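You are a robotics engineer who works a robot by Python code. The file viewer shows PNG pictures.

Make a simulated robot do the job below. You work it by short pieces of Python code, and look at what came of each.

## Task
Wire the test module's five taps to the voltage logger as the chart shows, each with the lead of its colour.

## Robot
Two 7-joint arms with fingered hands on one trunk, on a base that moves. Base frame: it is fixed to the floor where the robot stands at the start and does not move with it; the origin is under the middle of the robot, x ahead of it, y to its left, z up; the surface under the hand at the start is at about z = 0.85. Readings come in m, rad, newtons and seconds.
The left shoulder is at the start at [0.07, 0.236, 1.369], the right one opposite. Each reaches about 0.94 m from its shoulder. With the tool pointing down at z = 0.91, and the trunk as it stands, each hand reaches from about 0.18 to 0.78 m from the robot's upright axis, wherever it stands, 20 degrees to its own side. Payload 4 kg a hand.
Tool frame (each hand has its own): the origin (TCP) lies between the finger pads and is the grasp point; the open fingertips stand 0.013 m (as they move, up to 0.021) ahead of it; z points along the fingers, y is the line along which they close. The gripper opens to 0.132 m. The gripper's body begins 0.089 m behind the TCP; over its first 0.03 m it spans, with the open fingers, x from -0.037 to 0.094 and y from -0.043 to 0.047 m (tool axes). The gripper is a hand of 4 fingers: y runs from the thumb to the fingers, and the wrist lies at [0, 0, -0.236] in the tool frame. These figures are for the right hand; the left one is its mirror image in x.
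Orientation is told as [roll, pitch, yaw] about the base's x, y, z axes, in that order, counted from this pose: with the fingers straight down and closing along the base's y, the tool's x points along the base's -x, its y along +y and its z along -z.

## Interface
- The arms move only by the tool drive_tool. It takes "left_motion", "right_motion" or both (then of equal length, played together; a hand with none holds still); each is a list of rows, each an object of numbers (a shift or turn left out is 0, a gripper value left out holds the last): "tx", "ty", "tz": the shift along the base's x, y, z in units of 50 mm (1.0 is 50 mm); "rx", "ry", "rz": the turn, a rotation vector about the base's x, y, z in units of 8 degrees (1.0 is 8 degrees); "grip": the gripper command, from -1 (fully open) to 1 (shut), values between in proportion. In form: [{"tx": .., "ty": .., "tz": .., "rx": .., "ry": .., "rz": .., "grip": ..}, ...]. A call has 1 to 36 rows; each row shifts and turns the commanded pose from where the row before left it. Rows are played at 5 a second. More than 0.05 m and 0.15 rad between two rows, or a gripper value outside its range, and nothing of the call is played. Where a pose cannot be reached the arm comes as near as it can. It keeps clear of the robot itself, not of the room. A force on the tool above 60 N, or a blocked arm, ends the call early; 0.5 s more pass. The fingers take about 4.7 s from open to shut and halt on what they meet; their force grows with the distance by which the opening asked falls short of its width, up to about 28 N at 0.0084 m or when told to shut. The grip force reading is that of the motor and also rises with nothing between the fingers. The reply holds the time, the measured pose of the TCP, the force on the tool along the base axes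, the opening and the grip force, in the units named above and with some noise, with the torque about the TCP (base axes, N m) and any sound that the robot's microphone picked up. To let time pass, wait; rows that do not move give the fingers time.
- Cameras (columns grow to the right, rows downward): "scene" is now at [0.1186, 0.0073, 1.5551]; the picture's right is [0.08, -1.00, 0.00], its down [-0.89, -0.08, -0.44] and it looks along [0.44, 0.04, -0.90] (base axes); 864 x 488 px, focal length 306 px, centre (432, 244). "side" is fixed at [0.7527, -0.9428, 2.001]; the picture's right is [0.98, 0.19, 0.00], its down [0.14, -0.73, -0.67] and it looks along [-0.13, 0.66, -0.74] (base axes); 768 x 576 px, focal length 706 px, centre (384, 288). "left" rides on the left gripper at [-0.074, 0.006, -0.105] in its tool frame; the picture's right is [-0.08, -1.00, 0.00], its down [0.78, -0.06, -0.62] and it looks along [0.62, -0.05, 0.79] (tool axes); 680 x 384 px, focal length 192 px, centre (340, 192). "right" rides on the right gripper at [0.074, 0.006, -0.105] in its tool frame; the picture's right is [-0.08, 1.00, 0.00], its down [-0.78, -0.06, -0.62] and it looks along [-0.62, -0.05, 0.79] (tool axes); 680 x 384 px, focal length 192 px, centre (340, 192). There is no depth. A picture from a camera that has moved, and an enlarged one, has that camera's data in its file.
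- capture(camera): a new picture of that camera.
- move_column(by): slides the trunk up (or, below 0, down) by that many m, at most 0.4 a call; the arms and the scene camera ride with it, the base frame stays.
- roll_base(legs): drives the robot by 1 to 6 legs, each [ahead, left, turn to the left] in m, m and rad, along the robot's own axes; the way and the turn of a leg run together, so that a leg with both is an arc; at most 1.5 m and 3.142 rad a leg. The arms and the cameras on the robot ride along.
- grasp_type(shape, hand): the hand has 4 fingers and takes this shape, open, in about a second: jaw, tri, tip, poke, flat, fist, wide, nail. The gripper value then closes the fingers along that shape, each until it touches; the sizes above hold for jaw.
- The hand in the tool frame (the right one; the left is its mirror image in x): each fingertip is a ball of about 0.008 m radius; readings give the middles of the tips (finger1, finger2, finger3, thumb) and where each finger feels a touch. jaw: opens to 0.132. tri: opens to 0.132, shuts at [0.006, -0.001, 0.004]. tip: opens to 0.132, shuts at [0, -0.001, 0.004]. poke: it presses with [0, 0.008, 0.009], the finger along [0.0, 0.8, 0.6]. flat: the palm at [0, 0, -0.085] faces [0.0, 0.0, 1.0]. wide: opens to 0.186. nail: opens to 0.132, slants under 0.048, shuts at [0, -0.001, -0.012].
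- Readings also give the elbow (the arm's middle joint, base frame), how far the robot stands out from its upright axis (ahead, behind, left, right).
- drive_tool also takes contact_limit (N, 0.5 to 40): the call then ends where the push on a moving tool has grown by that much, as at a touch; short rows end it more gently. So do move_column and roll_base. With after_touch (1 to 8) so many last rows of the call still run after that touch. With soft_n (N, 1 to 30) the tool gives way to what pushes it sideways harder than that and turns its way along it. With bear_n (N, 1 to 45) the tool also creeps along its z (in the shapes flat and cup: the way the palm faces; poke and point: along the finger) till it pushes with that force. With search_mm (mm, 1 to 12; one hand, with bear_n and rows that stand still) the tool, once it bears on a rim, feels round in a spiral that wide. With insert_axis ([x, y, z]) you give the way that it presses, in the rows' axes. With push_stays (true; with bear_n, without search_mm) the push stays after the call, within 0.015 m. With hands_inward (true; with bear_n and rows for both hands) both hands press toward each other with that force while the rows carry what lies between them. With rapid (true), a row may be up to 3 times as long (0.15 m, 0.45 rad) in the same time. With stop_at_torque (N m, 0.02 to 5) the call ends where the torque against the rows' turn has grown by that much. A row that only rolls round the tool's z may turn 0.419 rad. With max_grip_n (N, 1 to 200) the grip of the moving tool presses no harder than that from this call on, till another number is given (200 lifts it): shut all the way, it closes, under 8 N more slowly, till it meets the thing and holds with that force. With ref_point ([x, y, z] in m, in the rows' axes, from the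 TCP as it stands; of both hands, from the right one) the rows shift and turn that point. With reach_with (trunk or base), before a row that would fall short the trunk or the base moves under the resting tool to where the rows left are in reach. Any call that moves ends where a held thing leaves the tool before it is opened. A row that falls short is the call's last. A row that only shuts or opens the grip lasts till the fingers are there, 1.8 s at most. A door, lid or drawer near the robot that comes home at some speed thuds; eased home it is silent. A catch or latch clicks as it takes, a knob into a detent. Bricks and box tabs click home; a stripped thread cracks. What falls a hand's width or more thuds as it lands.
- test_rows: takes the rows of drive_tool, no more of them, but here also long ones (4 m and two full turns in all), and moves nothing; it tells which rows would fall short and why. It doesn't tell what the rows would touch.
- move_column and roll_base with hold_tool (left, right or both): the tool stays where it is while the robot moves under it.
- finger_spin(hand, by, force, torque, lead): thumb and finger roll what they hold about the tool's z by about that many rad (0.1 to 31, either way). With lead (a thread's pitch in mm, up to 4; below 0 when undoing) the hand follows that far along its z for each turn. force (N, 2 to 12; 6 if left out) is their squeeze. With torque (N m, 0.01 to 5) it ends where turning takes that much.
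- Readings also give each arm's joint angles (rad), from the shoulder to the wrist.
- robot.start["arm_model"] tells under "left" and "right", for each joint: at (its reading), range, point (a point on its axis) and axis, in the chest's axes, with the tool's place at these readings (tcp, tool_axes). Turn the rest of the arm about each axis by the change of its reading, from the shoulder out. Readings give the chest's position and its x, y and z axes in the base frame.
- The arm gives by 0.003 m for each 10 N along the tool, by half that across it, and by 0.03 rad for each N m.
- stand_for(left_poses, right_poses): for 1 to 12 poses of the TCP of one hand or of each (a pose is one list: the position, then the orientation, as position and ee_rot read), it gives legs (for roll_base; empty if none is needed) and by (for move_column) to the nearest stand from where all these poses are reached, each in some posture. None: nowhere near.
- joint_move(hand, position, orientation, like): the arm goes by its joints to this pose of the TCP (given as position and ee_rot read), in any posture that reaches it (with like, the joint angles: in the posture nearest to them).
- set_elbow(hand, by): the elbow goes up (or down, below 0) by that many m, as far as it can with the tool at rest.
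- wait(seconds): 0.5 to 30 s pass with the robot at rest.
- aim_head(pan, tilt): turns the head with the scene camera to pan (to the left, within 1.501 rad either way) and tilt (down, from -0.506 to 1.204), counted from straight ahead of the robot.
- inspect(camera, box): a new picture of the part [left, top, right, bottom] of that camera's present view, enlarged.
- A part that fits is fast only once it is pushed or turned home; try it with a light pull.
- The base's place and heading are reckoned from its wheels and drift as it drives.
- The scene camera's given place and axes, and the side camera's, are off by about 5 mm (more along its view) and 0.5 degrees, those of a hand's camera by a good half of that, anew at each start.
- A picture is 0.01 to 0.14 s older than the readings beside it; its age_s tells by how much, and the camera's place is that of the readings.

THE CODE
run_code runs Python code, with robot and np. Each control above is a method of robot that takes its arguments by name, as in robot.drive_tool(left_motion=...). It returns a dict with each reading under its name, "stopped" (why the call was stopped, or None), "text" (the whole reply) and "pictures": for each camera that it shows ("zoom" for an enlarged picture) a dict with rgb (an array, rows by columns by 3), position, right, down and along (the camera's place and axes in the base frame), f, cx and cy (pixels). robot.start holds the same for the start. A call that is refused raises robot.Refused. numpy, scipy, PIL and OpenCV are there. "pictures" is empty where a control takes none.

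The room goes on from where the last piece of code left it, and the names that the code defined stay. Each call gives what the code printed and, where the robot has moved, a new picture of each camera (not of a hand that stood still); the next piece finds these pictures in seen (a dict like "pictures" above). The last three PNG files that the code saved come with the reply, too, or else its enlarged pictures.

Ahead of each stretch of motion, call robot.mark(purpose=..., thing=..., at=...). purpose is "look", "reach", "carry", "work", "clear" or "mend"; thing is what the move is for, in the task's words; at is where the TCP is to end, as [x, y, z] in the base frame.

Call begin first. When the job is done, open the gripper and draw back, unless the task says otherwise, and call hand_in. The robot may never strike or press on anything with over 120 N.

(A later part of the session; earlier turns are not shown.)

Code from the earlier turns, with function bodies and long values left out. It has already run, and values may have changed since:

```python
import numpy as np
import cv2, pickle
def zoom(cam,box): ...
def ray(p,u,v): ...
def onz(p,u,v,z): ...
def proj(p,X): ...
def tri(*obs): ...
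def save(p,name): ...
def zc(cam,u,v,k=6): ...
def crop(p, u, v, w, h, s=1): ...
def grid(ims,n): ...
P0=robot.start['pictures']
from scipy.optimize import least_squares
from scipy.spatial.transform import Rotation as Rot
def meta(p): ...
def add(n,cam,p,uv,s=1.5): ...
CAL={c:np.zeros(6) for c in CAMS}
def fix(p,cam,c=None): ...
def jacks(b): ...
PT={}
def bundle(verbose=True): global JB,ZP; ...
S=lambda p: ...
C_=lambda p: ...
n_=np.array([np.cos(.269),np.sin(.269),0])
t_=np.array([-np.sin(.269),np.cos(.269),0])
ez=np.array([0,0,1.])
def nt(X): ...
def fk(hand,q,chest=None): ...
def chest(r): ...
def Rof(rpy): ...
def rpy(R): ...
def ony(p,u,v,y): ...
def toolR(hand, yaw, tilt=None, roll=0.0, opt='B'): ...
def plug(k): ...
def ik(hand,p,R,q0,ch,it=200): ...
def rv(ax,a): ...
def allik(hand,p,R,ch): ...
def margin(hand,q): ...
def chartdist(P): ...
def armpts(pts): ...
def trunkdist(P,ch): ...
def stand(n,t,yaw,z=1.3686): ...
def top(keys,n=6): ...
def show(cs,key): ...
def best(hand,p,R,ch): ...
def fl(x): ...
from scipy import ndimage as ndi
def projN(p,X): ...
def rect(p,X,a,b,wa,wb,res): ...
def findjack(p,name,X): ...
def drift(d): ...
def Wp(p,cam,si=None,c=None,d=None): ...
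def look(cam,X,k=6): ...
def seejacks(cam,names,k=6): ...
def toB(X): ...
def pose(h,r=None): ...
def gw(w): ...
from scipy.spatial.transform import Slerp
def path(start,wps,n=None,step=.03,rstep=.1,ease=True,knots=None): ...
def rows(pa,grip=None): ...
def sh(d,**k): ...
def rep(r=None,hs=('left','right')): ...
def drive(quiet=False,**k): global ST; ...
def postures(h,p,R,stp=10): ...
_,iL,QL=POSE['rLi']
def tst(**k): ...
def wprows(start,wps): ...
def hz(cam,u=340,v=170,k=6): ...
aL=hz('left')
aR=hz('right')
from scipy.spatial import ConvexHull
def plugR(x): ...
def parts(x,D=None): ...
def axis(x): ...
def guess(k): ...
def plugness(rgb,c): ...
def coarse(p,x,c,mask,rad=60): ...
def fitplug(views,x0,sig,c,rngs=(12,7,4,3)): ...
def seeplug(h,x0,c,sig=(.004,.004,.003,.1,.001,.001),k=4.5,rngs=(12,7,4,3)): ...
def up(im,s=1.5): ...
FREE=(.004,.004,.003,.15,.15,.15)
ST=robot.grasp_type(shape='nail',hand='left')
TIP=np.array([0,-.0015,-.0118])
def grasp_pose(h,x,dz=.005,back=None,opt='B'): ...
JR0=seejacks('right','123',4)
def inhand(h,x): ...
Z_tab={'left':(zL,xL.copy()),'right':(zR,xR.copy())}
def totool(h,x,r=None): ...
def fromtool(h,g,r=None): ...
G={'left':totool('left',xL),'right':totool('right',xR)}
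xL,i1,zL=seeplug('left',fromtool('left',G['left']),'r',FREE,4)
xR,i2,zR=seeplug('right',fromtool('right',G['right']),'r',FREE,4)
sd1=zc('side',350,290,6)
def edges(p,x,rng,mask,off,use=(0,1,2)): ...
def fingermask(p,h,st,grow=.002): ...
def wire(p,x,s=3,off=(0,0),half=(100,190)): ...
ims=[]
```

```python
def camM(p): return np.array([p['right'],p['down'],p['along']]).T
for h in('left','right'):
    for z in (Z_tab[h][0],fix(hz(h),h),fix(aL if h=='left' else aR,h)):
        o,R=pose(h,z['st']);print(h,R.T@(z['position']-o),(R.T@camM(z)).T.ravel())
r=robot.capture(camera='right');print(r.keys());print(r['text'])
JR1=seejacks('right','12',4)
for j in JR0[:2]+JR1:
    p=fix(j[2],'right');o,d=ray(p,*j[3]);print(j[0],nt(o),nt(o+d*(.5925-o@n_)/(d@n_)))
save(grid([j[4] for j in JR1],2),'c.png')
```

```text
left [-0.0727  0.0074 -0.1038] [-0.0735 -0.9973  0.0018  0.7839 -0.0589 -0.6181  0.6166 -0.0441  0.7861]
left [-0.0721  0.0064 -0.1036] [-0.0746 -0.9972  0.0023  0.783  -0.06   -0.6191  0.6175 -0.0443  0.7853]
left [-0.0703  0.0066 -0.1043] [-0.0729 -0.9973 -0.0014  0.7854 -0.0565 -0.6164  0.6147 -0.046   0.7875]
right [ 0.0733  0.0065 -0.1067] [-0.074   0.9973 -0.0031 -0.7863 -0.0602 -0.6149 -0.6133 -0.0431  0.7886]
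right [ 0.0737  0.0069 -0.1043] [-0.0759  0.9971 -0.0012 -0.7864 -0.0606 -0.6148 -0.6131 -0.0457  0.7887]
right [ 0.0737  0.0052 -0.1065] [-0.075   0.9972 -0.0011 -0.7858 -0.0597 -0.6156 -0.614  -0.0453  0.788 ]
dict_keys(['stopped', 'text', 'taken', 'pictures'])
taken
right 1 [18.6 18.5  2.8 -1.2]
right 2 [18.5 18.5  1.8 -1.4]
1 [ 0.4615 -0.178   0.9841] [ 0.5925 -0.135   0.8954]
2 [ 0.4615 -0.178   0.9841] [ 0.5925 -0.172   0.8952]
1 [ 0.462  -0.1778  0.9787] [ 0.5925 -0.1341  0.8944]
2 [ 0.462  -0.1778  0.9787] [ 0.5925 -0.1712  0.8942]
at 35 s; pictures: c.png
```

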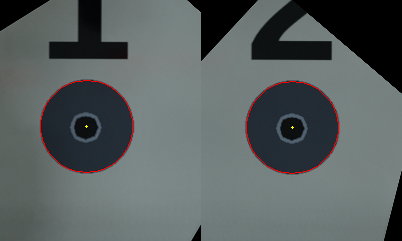

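```python
CT={}
for h in('left','right'):
    L=[]
    for z in (Z_tab[h][0],fix(hz(h),h),fix(aL if h=='left' else aR,h),dict(fix(P0[h],h),st=robot.start)):
        o,R=pose(h,z['st']);L.append((R.T@(z['position']-o),R.T@camM(z)))
    M=Rot.from_matrix([l[1] for l in L]).mean().as_matrix()
    CT[h]=(np.array([.074*(1 if h=='right' else -1),.006,-.105])+M@CAL[h][:3],M);print(CT[h][0])
def campose(h,z):
    R=camM(z)@CT[h][1].T;return z['position']-R@CT[h][0],R
def pose2(h):
    o,R=pose(h);o2,R2=campose(h,fix(robot.capture(camera=h)['pictures'][h],h))
    return (o+o2)/2,Rot.from_matrix([R,R2]).mean().as_matrix()
def held(h,c,sig=(.003,.003,.002,.1,.04,.1)):
    o,R=campose(h,fix(robot.capture(camera=h)['pictures'][h],h));e=Rot.from_matrix(R@G[h][1]).as_euler('xyz');x0=np.r_[o+R@G[h][0],e[2],-e[1],e[0]]
    x,_,z=seeplug(h,x0,c,sig,3.8,(12,8,6,4,3));G[h]=(R.T@(x[:3]-o),R.T@plugR(x));a=G[h][1][:,0]
    print('   in tool: front',G[h][0],'axis',a,'pinch in plug mm',np.round(G[h][1].T@(TIP-G[h][0])*1000,1))
    return x,wire(z,x,2),z
FACE=.589;JZ=.8973;YAW=.269
def Jb(n):
    X=toB(PT['J'+n]);X=X+n_*(FACE-X@n_);X[2]=JZ;return X
def ins_pose(h,n,gap,roll,yaw=None,pitch=0.):
    # pin tip 'gap' in front of jack n; roll>0 leans the hand to the left
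    f,Rp=G[h];a=Rp[:,0];u=-ez+a*a[2];u/=np.linalg.norm(u);A=np.array([a,np.cross(u,a),u]).T
    Wm=Rot.from_euler('xyz',[-np.radians(roll),-pitch,YAW if yaw is None else yaw]).as_matrix();R=Wm@A.T
    return Jb(n)-n_*gap-R@(f+a*.014),R
for h in('left','right'): held(h,'r')
tl=ins_pose('left','+',.043,5);tr=ins_pose('right','5',.043,10);print(nt(tl[0]),rpy(tl[1]),nt(tr[0]),rpy(tr[1]))
def mid(Ra,Rb,s): return Slerp([0,1],Rot.from_matrix([Ra,Rb]))(s).as_matrix()
def B(n,t,z): return n*n_+t*t_+z*ez
sl,sr=pose2('left'),pose2('right')
pl=path(sl,[(B(.52,.27,.89),mid(sl[1],tl[1],.45)),tl],n=20,knots=[0,.42,1])
pr=path(sr,[(B(.487,-.13,.888),mid(sr[1],tr[1],.4)),(B(.503,-.2,tr[0][2]),tr[1])],n=20,knots=[0,.4,1])
print(np.round(np.linalg.norm(pl[0]-pr[0],axis=1),3))
ml,mr=rows(pl),rows(pr)
txt=robot.test_rows(left_motion=ml+[{}],right_motion=mr+[sh(tr[0]-pr[0][-1])])['text'];print(txt)
if txt.startswith('every'):
    robot.mark(purpose='carry',thing='red lead',at=fl(tl[0]))
    drive(left_motion=ml,right_motion=mr);print(ST['left_fingertips'],ST['right_fingertips'])
    a=held('left','r');b=held('right','r');save(grid([a[1],b[1]],2),'a.png')
```

```text
[-0.073   0.0063 -0.1039]
[ 0.0731  0.0057 -0.1046]
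left front ntz [0.6214 0.3928 0.8723] ypr deg [94.9 -0.8  3.4] d mm [ 0.6  0.3 -0.9] (0.25, [138])
   in tool: front [-0.0252 -0.0029 -0.0049] axis [-0.9944 -0.0682  0.0812] pinch in plug mm [-25.7  -0.3   4.9]
right front ntz [ 0.4774 -0.1382  0.8744] ypr deg [-82.3  -0.5   0.2] d mm [ 1.   0.2 -3. ] (0.46, [130])
   in tool: front [ 0.024  -0.0041 -0.0038] axis [ 0.9942 -0.0748  0.077 ] pinch in plug mm [-24.6  -0.6   6.1]
[0.5072 0.0726 0.8903] [-0.0929 -0.0748  0.3446] [ 0.5082 -0.285   0.8921] [ 0.1689  0.0888 -2.9335]
[0.502 0.495 0.486 0.475 0.464 0.453 0.44  0.427 0.413 0.398 0.384 0.369
 0.356 0.343 0.33  0.318 0.307 0.297 0.288 0.279 0.273]
every row is in reach
left fingertips at the last pose, as now bent (base frame): [[0.463, 0.297, 0.887], [0.466, 0.214, 0.902], [0.419, 0.281, 0.884], [0.474, 0.191, 0.906]]
right fingertips at the last pose, as now bent (base frame): [[0.606, -0.22, 0.909], [0.567, -0.148, 0.903], [0.56, -0.226, 0.901], [0.562, -0.123, 0.901]]
t 39.8 stopped: None ['left_touch: [-, [-0.0004, 0.0037, -0.0107], -, [-0.0003, -0.0077, -0.0108]]', 'right_touch: [-, [0.0001, 0.0037, -0.0109], -, [-0.0004, -0.008, -0.0119]]', "left joints allow a turn about the tool's z of: [1.571, -5.411]", "right joints allow a turn about the tool's z of: [5.585, -1.047]"]
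  left ntz [0.508  0.0716 0.8922] rpy [-0.096 -0.074  0.344] F(ntz) [-0.1 -1.7 -0.1] T [-0.01, 0.01, 0.02] w 0.0072 gf 8.0
      q [ 1.4   0.12 -2.17  1.47 -0.84 -0.18 -1.65] marg 0.4 elbow [0.45 0.32 1.37] chart 0.428 tips [-0.0001, 0.0099, -0.0112] [0.0001, -0.0152, -0.0126]
  right ntz [ 0.5032 -0.2022  0.8905] rpy [ 0.171  0.091 -2.932] F(ntz) [-0.1  1.  -0.4] T [-0.02, -0.03, -0.01] w 0.007 gf 8.0
      q [ 1.41  0.59 -2.16  1.58 -0.98 -0.31 -2.15] marg 0.4 elbow [ 0.35 -0.33  1.38] chart 0.177 tips [0.0004, 0.0093, -0.0107] [-0.0001, -0.015, -0.0137]
[[-0.0233, 0.0894, -0.0009], [-0.0001, 0.0099, -0.0112], [0.023, 0.0868, 0.0], [0.0001, -0.0152, -0.0126]] [[0.0224, 0.0878, -0.0012], [0.0004, 0.0093, -0.0107], [-0.0237, 0.0839, 0.0024], [-0.0001, -0.015, -0.0137]]
left front ntz [0.5331 0.0705 0.8977] ypr deg [15.5  0.2 -5. ] d mm [-0.1  0.2  0.1] (0.23, [137])
   in tool: front [-0.0251 -0.0027 -0.005 ] axis [-0.9949 -0.0655  0.0762] pinch in plug mm [-25.6  -0.4   4.9]
right front ntz [ 0.5268 -0.1985  0.8974] ypr deg [15.2  0.3 -8.4] d mm [-0.  -0.2  0.1] (0.24, [131])
   in tool: front [ 0.024  -0.0039 -0.0038] axis [ 0.9949 -0.0669  0.0755] pinch in plug mm [-24.6  -0.6   6.1]
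at 40 s; pictures: scene, right, left, side, a.png
```

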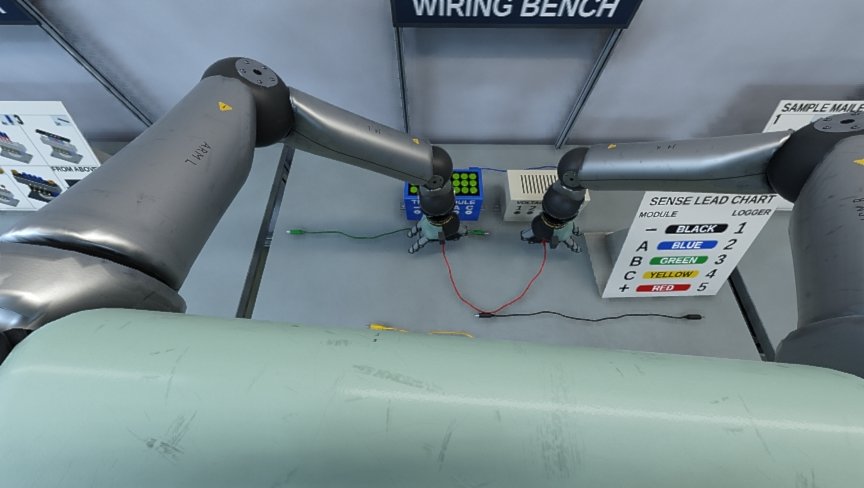

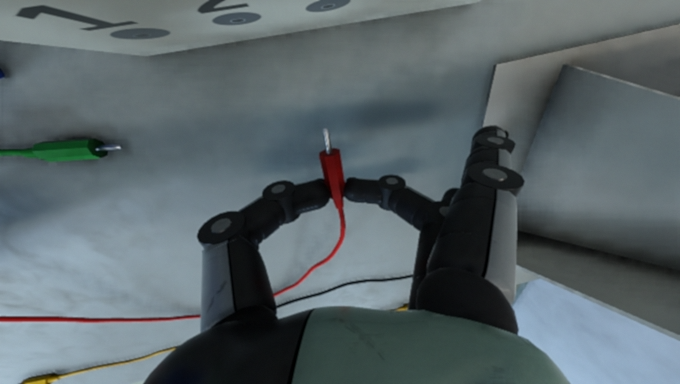

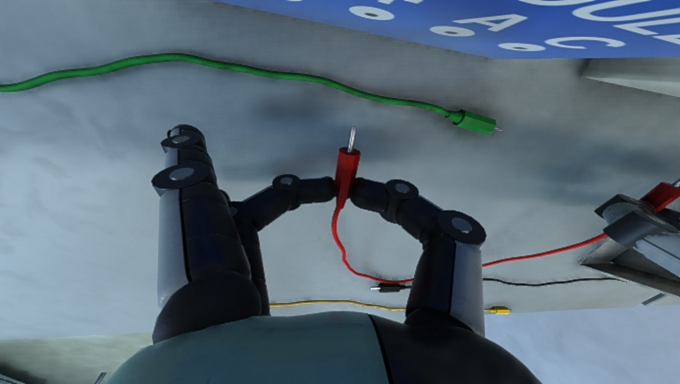

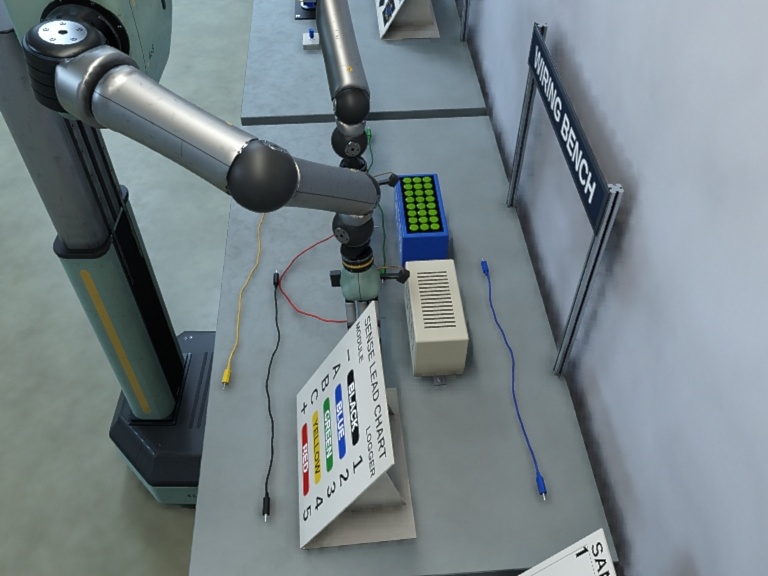

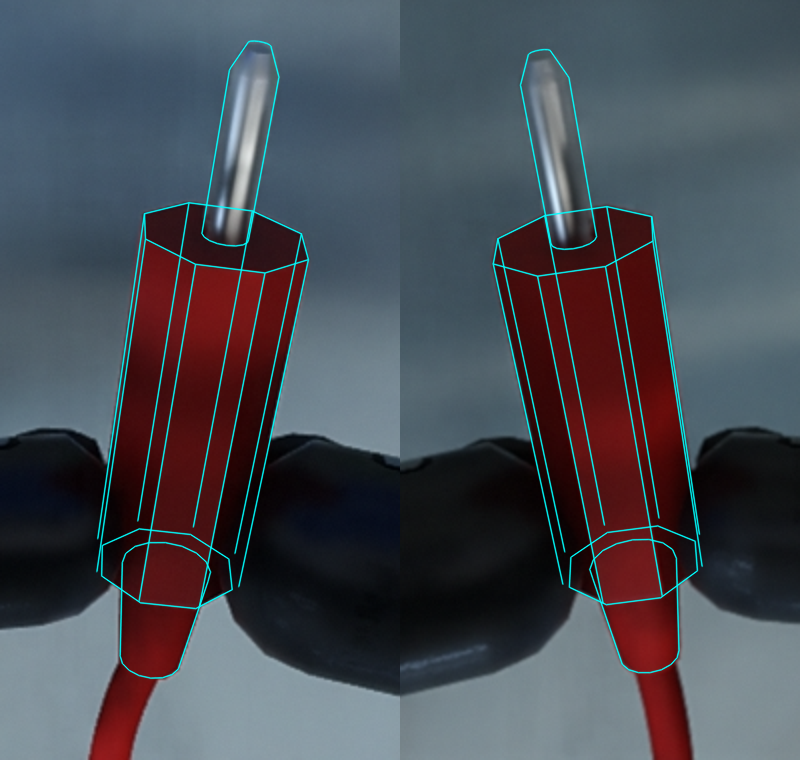

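```python
def rowidx(n): return ('-B+AC' if n in '-B+AC' else '12345').index(n)
def fitjacks(h,names,target,X0=None,k=6,skip=None):
    X0=Jb(target) if X0 is None else X0
    p=fix(robot.capture(camera=h)['pictures'][h],h)
    def cen(y,n): return y[:3]+(rowidx(target)-rowidx(n))*.036*np.array([-np.sin(y[3]),np.cos(y[3]),0])
    def ring(y,n,a,r=.009): return cen(y,n)+r*(np.cos(a)[:,None]*np.array([-np.sin(y[3]),np.cos(y[3]),0])+np.sin(a)[:,None]*ez)
    y0=np.r_[X0,YAW];y=y0.copy();Zs={};A=np.linspace(0,2*np.pi,72,endpoint=False)
    for n in names:
        u,v=projN(p,cen(y,n));Zs[n]=fix(hz(h,u,v,k),h)
    sg=-1 if target in '-B+AC' else 1
    I={n:ndi.gaussian_filter(Zs[n]['rgb'][...,0].astype(np.float32),.8) for n in names}
    cs={}
    for n in names:
        T=np.zeros(I[n].shape,np.uint8);cv2.fillConvexPoly(T,np.round(projN(Zs[n],ring(y,n,A))).astype(np.int32),1)
        o=ndi.binary_dilation(T,iterations=5)&(T==0);i_=(T>0)&~ndi.binary_erosion(T,iterations=5)
        if not i_.any(): continue
        K=(o/o.sum()-i_/i_.sum())*sg;rad=50
        Rr=cv2.matchTemplate(np.pad(I[n],rad,mode='edge'),K.astype(np.float32),cv2.TM_CCORR);j,i=np.unravel_index(Rr.argmax(),Rr.shape)
        cs[n]=projN(Zs[n],cen(y,n))+[i-rad,j-rad]
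    sig=np.array([.005,.005,.004,.006])
    y=least_squares(lambda y:np.r_[(y-y0)/sig,np.concatenate([(projN(Zs[n],cen(y,n))-cs[n])/3 for n in cs])],y,x_scale=sig,loss='soft_l1').x
    for rng in(9,5,3):
        E={};ts=np.arange(-rng,rng+.01,.25)
        for n in cs:
            uv=projN(Zs[n],ring(y,n,A));tg=np.roll(uv,-1,0)-np.roll(uv,1,0);nr=np.c_[tg[:,1],-tg[:,0]];nr/=np.linalg.norm(nr,axis=1)[:,None]
            nr*=np.sign(((uv-uv.mean(0))*nr).sum(1))[:,None];q=uv[:,None]+ts[None,:,None]*nr[:,None]-.5
            g=sg*ndi.gaussian_filter1d(ndi.map_coordinates(I[n],[q[...,1],q[...,0]],order=1,mode='nearest'),2,axis=1,order=1,mode='nearest')*4
            b=g.argmax(1);ok=(g.max(1)>.4*np.percentile(g.max(1),75))&(b>0)&(b<len(ts)-1)&(uv>4).all(1)&(uv<np.array(I[n].shape[::-1])-4).all(1)
            E[n]=(A[ok],nr[ok],(uv+ts[b][:,None]*nr)[ok])
        def res(y):
            d=np.concatenate([((projN(Zs[n],ring(y,n,E[n][0]))-E[n][2])*E[n][1]).sum(1) for n in E])
            return np.r_[(y-y0)/sig,np.sign(d)*np.sqrt(2*(np.sqrt(1+d*d)-1))/1.5]
        s=least_squares(res,y,x_scale=sig);y=s.x
    ims=[]
    for n in names:
        im=Zs[n]['rgb'].copy()
        for r in(.009,.0021): cv2.polylines(im,[np.round((projN(Zs[n],ring(y,n,A,r))-.5)*16).astype(np.int32)],True,(255,255,0),1,cv2.LINE_AA,4)
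        ims.append(im)
    print(h,'jack',target,'ntz',nt(y[:3]),'yaw',round(y[3],4),'res',round(np.median(np.abs(s.fun[4:]))*1.5,2),[len(E[n][0]) for n in E])
    return y,grid(ims,1)
yL,jl=fitjacks('left','+AC','+');yR,jr=fitjacks('right','123','5')
xL,xR=a[0],b[0]
def tipof(x): return x[:3]+axis(x)*.014
print('left offset',nt(yL[:3]-tipof(xL)),'right',nt(yR[:3]-tipof(xR)))
save(grid([jl,jr],2),'a.png')
zz=hz('right',560,150,2.2);save(up(zz,2),'b.png')
```

```text
left jack + ntz [0.5909 0.0714 0.8969] yaw 0.2649 res 0.49 [72, 72, 72]
right jack 5 ntz [ 0.5875 -0.2808  0.8982] yaw 0.2666 res 0.71 [72, 72, 51]
left offset [ 0.0439  0.0009 -0.0008] right [ 0.0467 -0.0822  0.0007]
at 40 s; pictures: a.png, b.png
```

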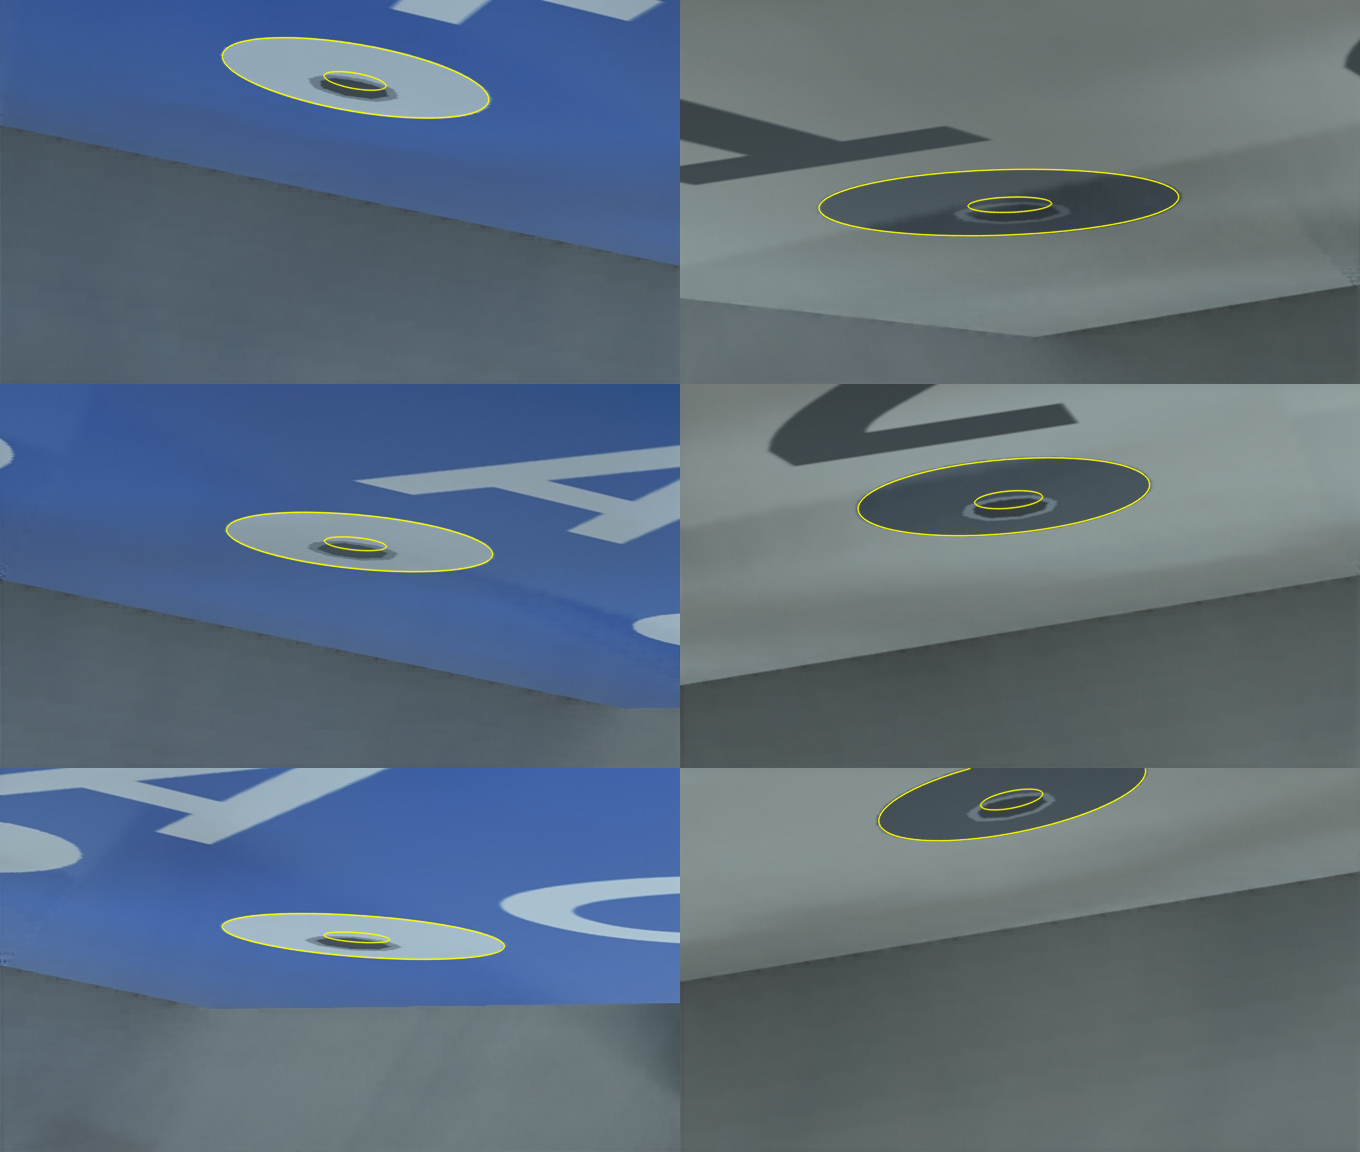

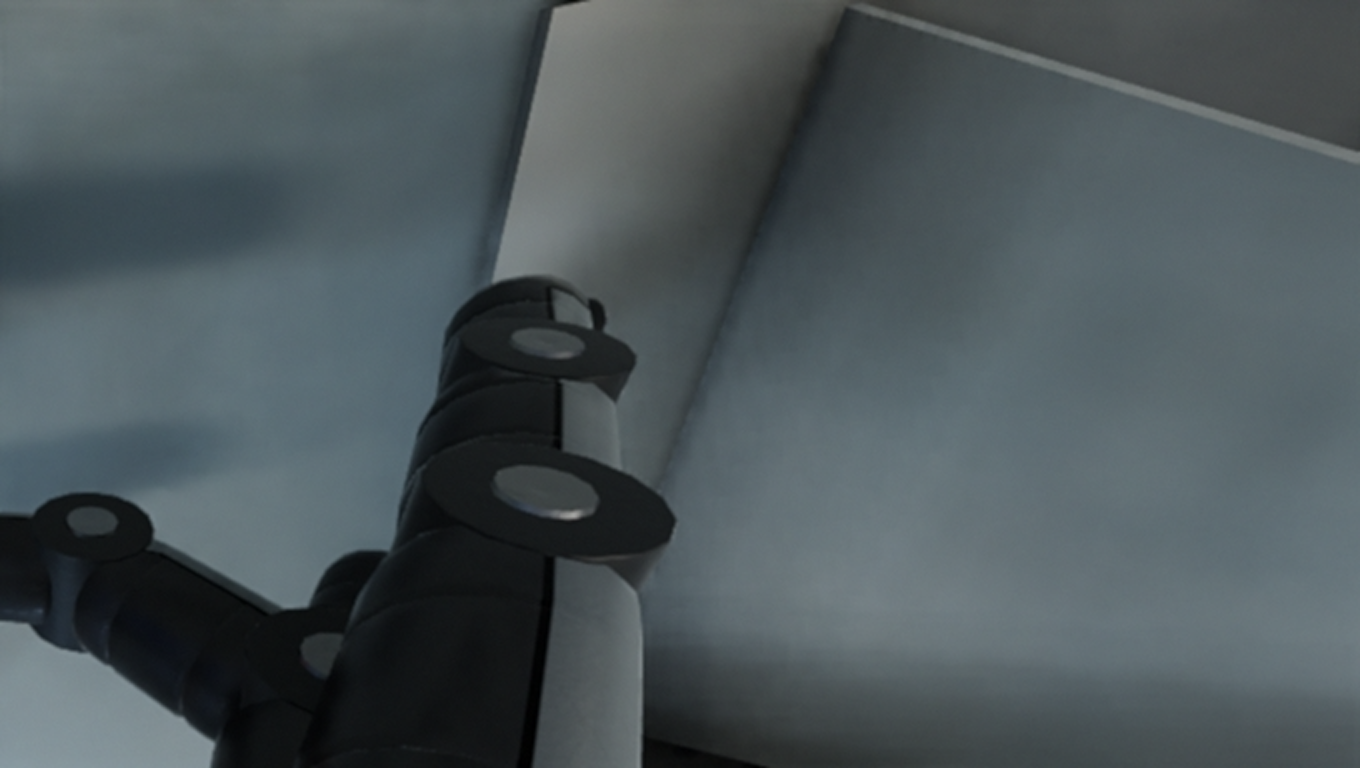

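```python
YAW=.266;nn=np.array([np.cos(YAW),np.sin(YAW),0])
def shifts(d,n,**k):
    s=np.arange(n+1)/n;s=.5*s+.5*(3*s**2-2*s**3);return [sh(d*a,**k) for a in np.diff(s)]
dL=yL[:3]-tipof(xL)-nn*.003;dR=yR[:3]-tipof(xR)-nn*.004
REF={'left':(pose2('left')[0],yL[:3]-tipof(xL)),'right':(pose2('right')[0],yR[:3]-tipof(xR))}
def where(h):
    d=pose2(h)[0]-REF[h][0]-REF[h][1];print(h,'pin tip from hole mouth (n,t,z) mm',np.round(nt(d)*1000,1));return d
drive(left_motion=shifts(dL,6),right_motion=shifts(dR,6));where('left');where('right')
robot.mark(purpose='work',thing='red plug into module tap +',at=fl(pose('left')[0]+nn*.017))
drive(left_motion=[sh(nn*.0015)]*12,contact_limit=4);where('left')
a=held('left','r');save(a[1],'a.png')
s1_=look('side',PT['J+']);s2_=look('side',PT['J5']);save(grid([s1_,s2_],2),'b.png');save(grid([look('scene',PT['J+']),look('scene',PT['J5'])],1),'c.png')
```

```text
t 42.0 stopped: None ['left_touch: [-, [0.0003, 0.0045, -0.0104], -, [-0.0001, -0.008, -0.0114]]', 'right_touch: [-, [-0.0003, 0.0036, -0.0116], -, [-0.0001, -0.0079, -0.0117]]', "left joints allow a turn about the tool's z of: [1.571, -6.283]", "right joints allow a turn about the tool's z of: [6.283, -0.698]"]
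  left ntz [0.5478 0.0734 0.8909] rpy [-0.094 -0.074  0.344] F(ntz) [ 0.5  0.1 -0.5] T [-0.02, -0.01, -0.01] w 0.0072 gf 7.5
      q [ 1.4   0.1  -2.17  1.32 -0.82 -0.08 -1.73] marg 0.39 elbow [0.45 0.32 1.37] chart 0.43 tips [-0.0001, 0.0099, -0.0112] [0.0001, -0.0152, -0.0126]
  right ntz [ 0.5452 -0.2818  0.8895] rpy [ 0.169  0.091 -2.932] F(ntz) [-0.4  0.4  0.4] T [0.02, -0.01, 0.01] w 0.007 gf 7.3
      q [ 1.39  0.67 -2.12  1.36 -0.93 -0.21 -2.42] marg 0.44 elbow [ 0.34 -0.35  1.38] chart 0.094 tips [0.0004, 0.0093, -0.0107] [-0.0001, -0.015, -0.0137]
left pin tip from hole mouth (n,t,z) mm [-4.1  0.8  0. ]
right pin tip from hole mouth (n,t,z) mm [-4.1  1.6 -2. ]
t 44.3 stopped: stopped in row 9 (left hand): the force on the tool changed by as much as was asked; the commanded pose now lies on the row's line, as far along as the tool got ['left_touch: [-, [0.0003, 0.0039, -0.0114], -, [0.0001, -0.0078, -0.0109]]', 'right_touch: [-, [-0.0002, 0.0036, -0.0115], -, [0.0001, -0.0085, -0.0131]]', "left joints allow a turn about the tool's z of: [1.396, -6.283]", "stopped in row 9 (left hand): the force on the tool changed by as much as was asked; the commanded pose now lies on the row's line, as far along as the tool got"]
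  left ntz [0.5567 0.0724 0.891 ] rpy [-0.096 -0.076  0.344] F(ntz) [ 1.3 -1.3 -0.2] T [-0.02, 0.04, -0.03] w 0.0072 gf 8.0
      q [ 1.4   0.09 -2.17  1.29 -0.82 -0.06 -1.75] marg 0.39 elbow [0.45 0.31 1.37] chart 0.43 tips [-0.0001, 0.0099, -0.0112] [0.0001, -0.0152, -0.0126]
left pin tip from hole mouth (n,t,z) mm [ 4.8 -0.1 -0.4]
left front ntz [0.5747 0.0632 0.8993] ypr deg [21.3 -1.9 -7.8] d mm [-6.9 -8.1  2.9] (0.7, [16])
   in tool: front [-0.0178 -0.0106 -0.0076] axis [-0.9939  0.0378  0.1039] pinch in plug mm [-17.8   9.7   2.7]
at 44 s; pictures: scene, right, left, side, a.png, b.png, c.png
```

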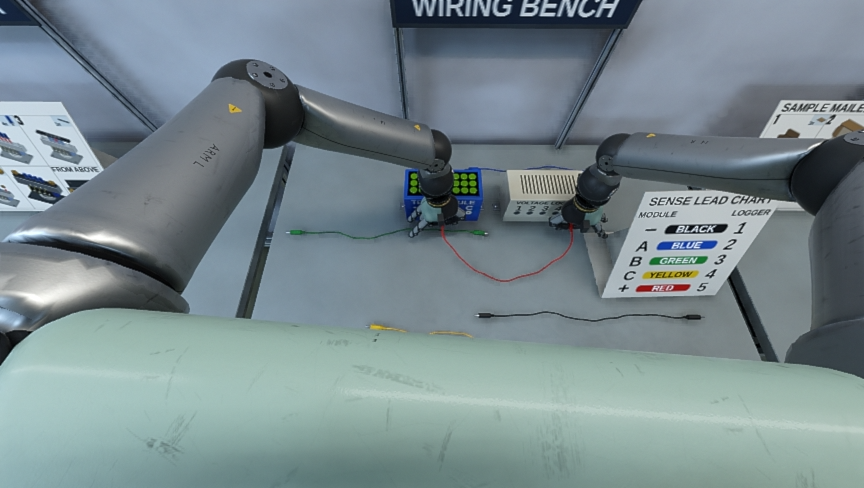

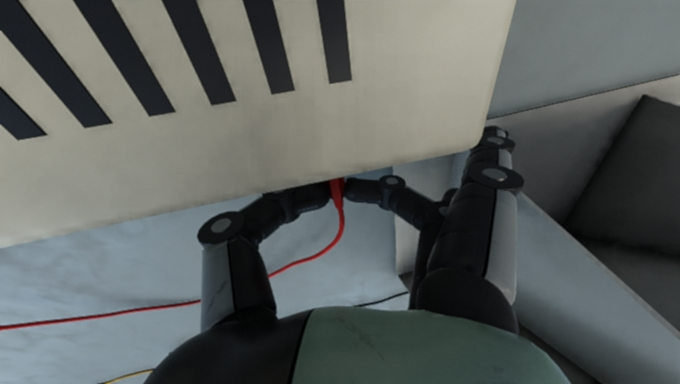

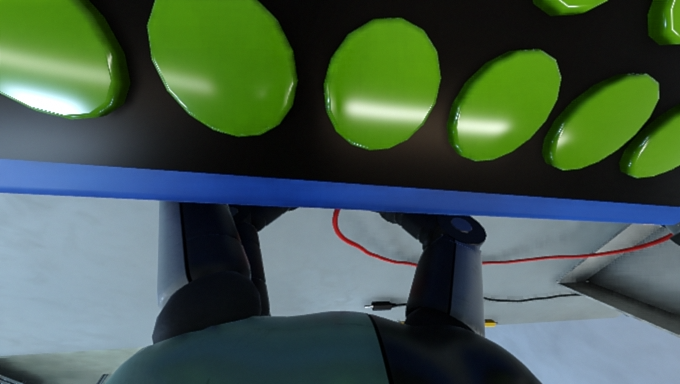

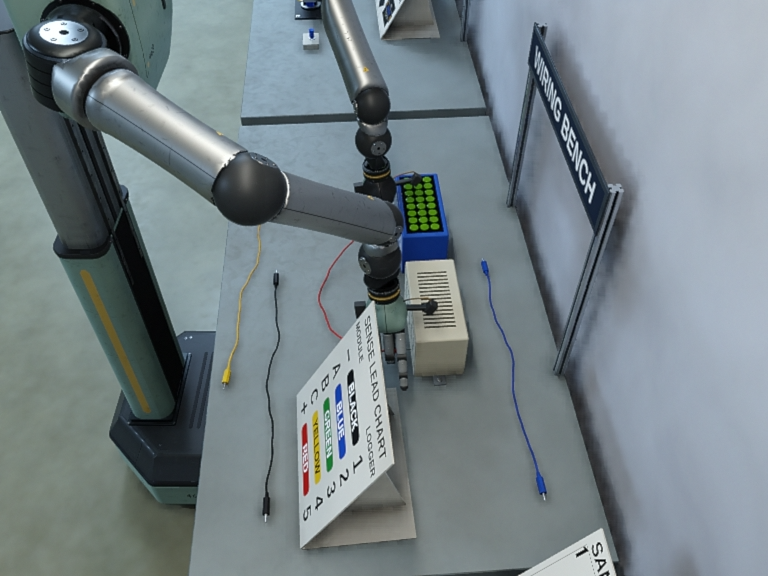

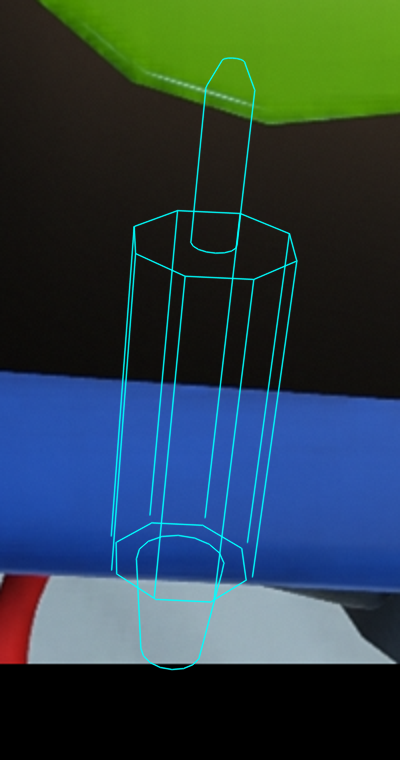

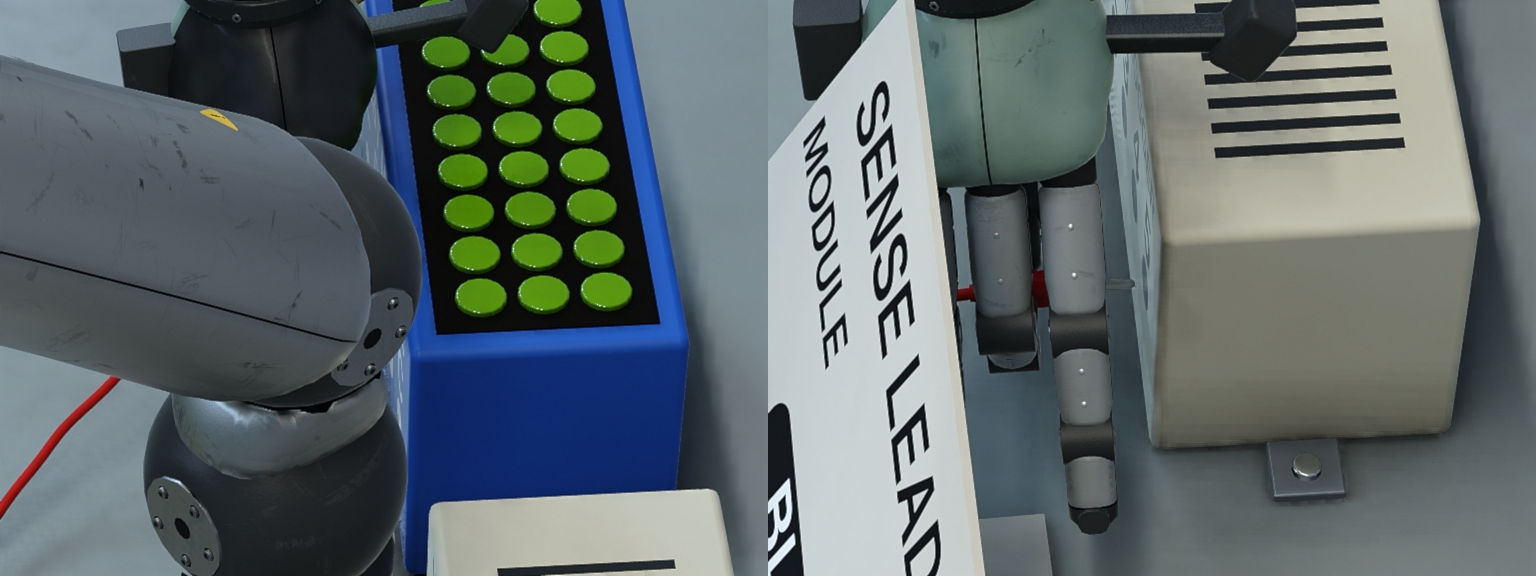

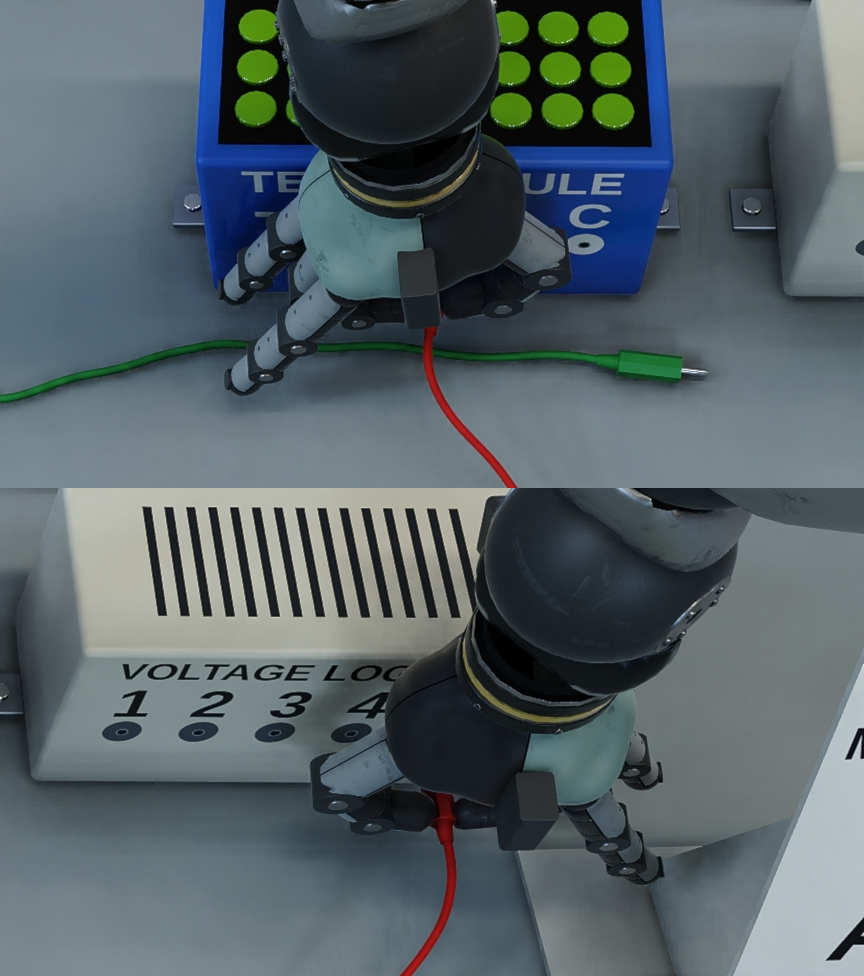

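```python
def edge_n(h):
    # distance from the camera to the box's top front edge gives the depth without the arm's noise
    return fix(hz(h,340,205,3),h)
e0=edge_n('left')
drive(left_motion=[{'grip':1}]+[sh(nn*.0013)]*10,contact_limit=9,max_grip_n=14);where('left');print(ST['left_fingertips'])
e1=edge_n('left');save(grid([e0,e1],1),'a.png')
save(up(look('scene',PT['J+'])),'c.png')
```

```text
t 46.7 stopped: stopped in row 9 (left hand): the force on the tool changed by as much as was asked; the commanded pose now lies on the row's line, as far along as the tool got ['left_touch: [-, [-0.0003, 0.0039, -0.0109], -, [-0.0003, -0.008, -0.0117]]', 'right_touch: [-, [0.0003, 0.0038, -0.0116], -, [0.0002, -0.008, -0.0124]]', "left joints allow a turn about the tool's z of: [1.396, -6.283]", "stopped in row 9 (left hand): the force on the tool changed by as much as was asked; the commanded pose now lies on the row's line, as far along as the tool got"]
  left ntz [0.5613 0.0707 0.89  ] rpy [-0.094 -0.069  0.339] F(ntz) [-2.2  1.1  0.5] T [-0.02, -0.03, 0.03] w 0.005 gf 14.7
      q [ 1.4   0.08 -2.18  1.26 -0.82 -0.04 -1.76] marg 0.39 elbow [0.45 0.31 1.37] chart 0.428 tips [0.0003, 0.0087, -0.0107] [0.0, -0.0134, -0.0133]
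left pin tip from hole mouth (n,t,z) mm [ 9.  -1.4 -0.4]
[[-0.0233, 0.0894, -0.0009], [0.0003, 0.0087, -0.0107], [0.0232, 0.0884, -0.0011], [0.0, -0.0134, -0.0133]]
at 47 s; pictures: scene, left, side, a.png, c.png
```

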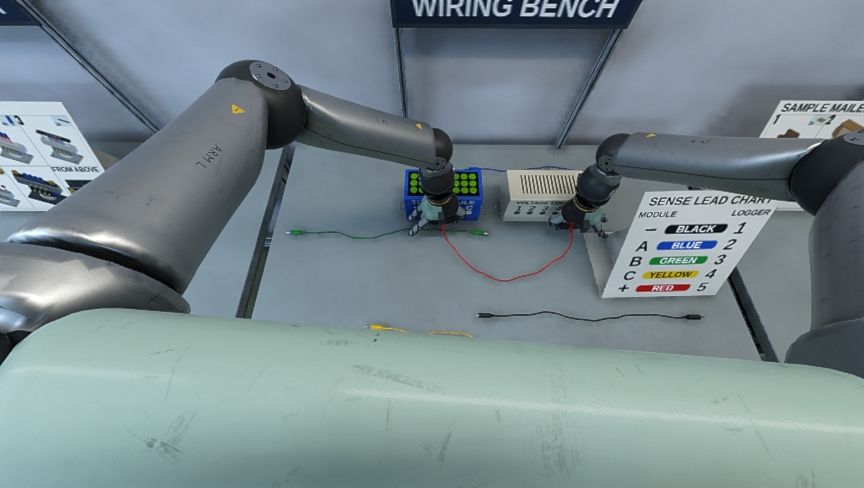

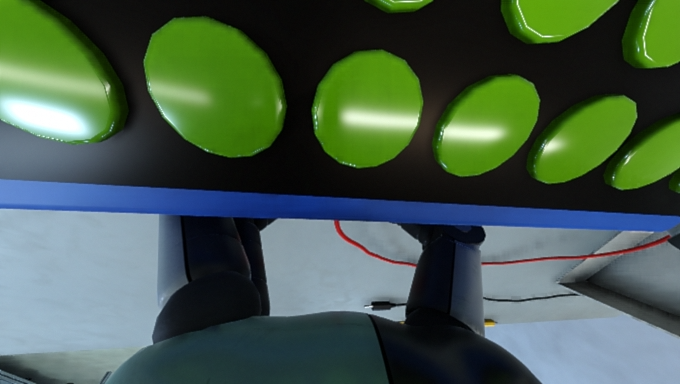

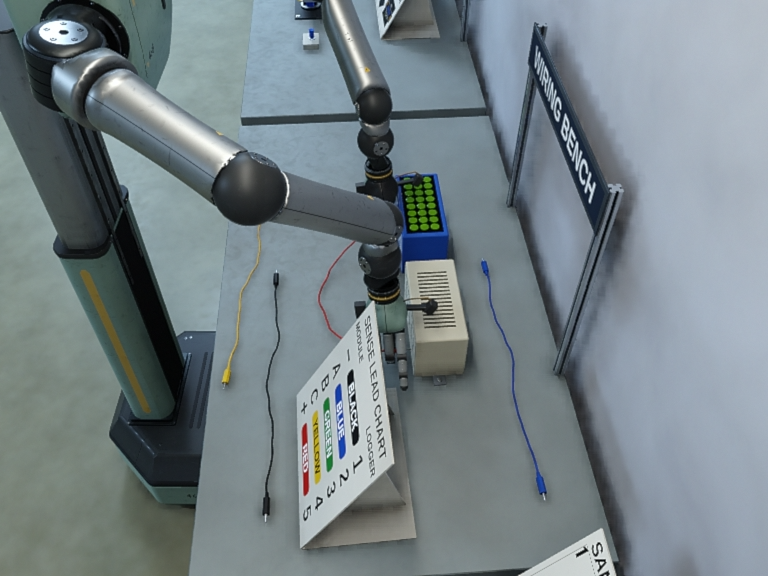

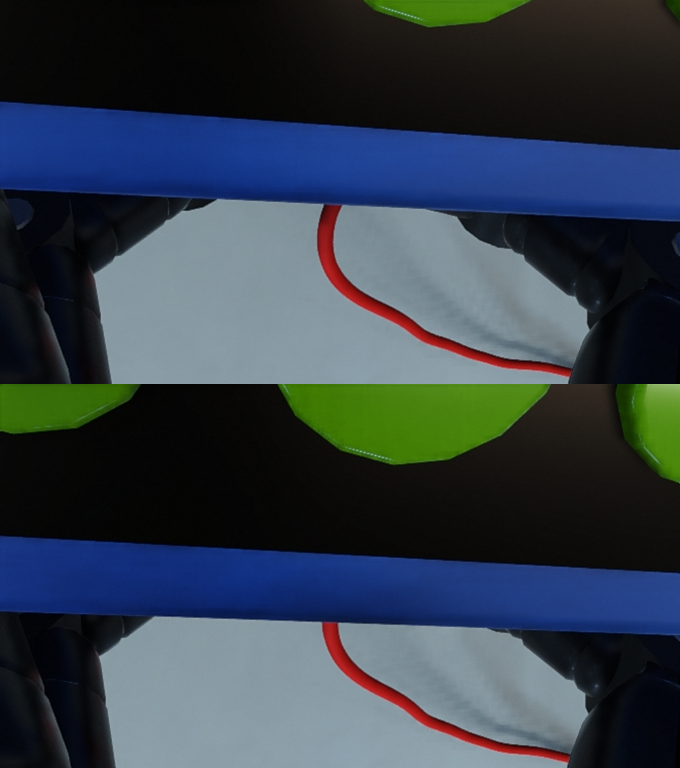

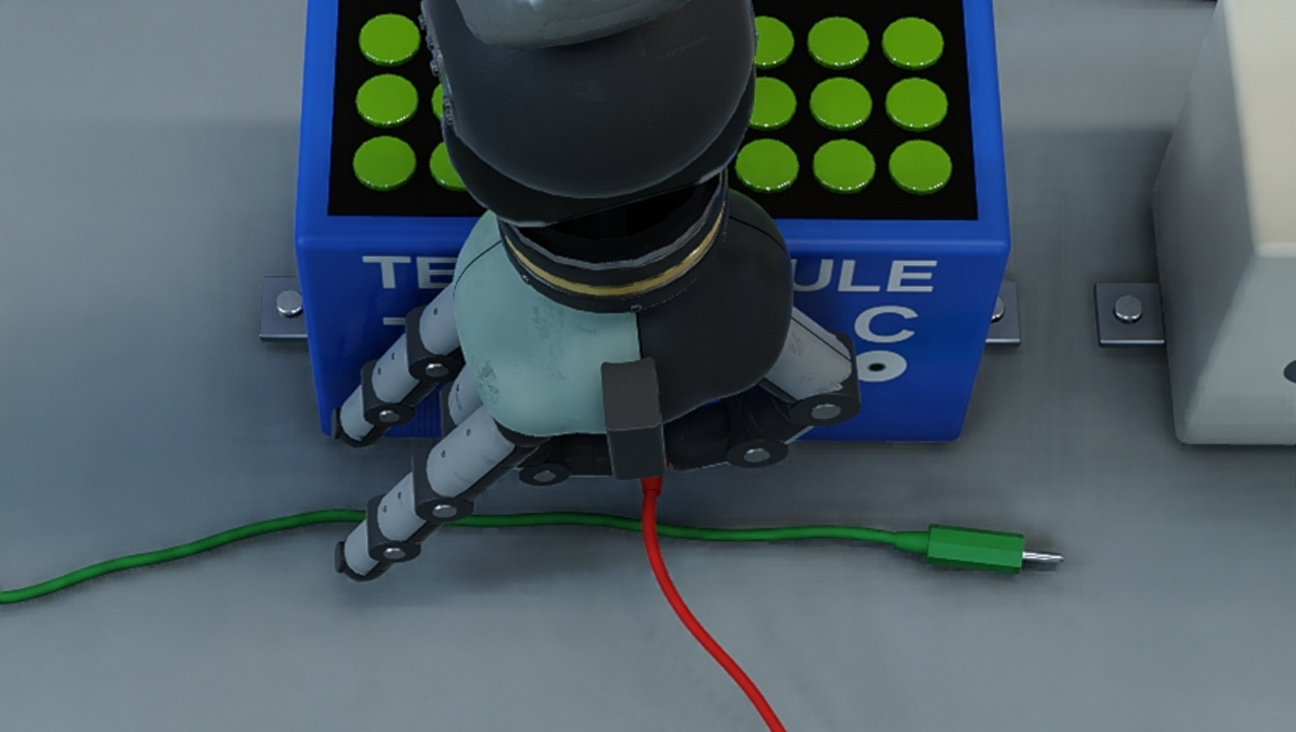

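```python
drive(left_motion=[sh(nn*.0013)]*7+[{},{}],contact_limit=16);where('left');print(ST['left_fingertips'])
e2=edge_n('left');save(grid([e1,e2],1),'a.png')
save(up(look('scene',PT['J+'])),'c.png')
```

```text
t 48.6 stopped: None ['left_mean force: [-9.63, -1.79, 0.41]', 'left_touch: [-, [0.0001, 0.0033, -0.0107], -, [0.0002, -0.0082, -0.0121]]', 'right_mean force: [0.18, 0.04, -0.33]', 'right_touch: [-, [-0.0001, 0.0034, -0.0111], -, [0.0005, -0.0081, -0.0117]]', "left joints allow a turn about the tool's z of: [1.396, -6.283]", 'heard: snap']
  left ntz [0.5647 0.0726 0.8917] rpy [-0.095 -0.074  0.342] F(ntz) [-9.8  0.8  1.1] T [0.0, -0.08, 0.02] w 0.0054 gf 14.2
      q [ 1.4   0.07 -2.18  1.24 -0.82 -0.03 -1.77] marg 0.39 elbow [0.45 0.31 1.37] chart 0.427 tips [-0.0005, 0.0094, -0.0113] [0.0, -0.0134, -0.0133]
left pin tip from hole mouth (n,t,z) mm [13.1 -0.5  0.2]
[[-0.0233, 0.0894, -0.0009], [-0.0005, 0.0094, -0.0113], [0.0232, 0.0884, -0.0011], [0.0, -0.0134, -0.0133]]
at 49 s; pictures: scene, left, side, a.png, c.png
```

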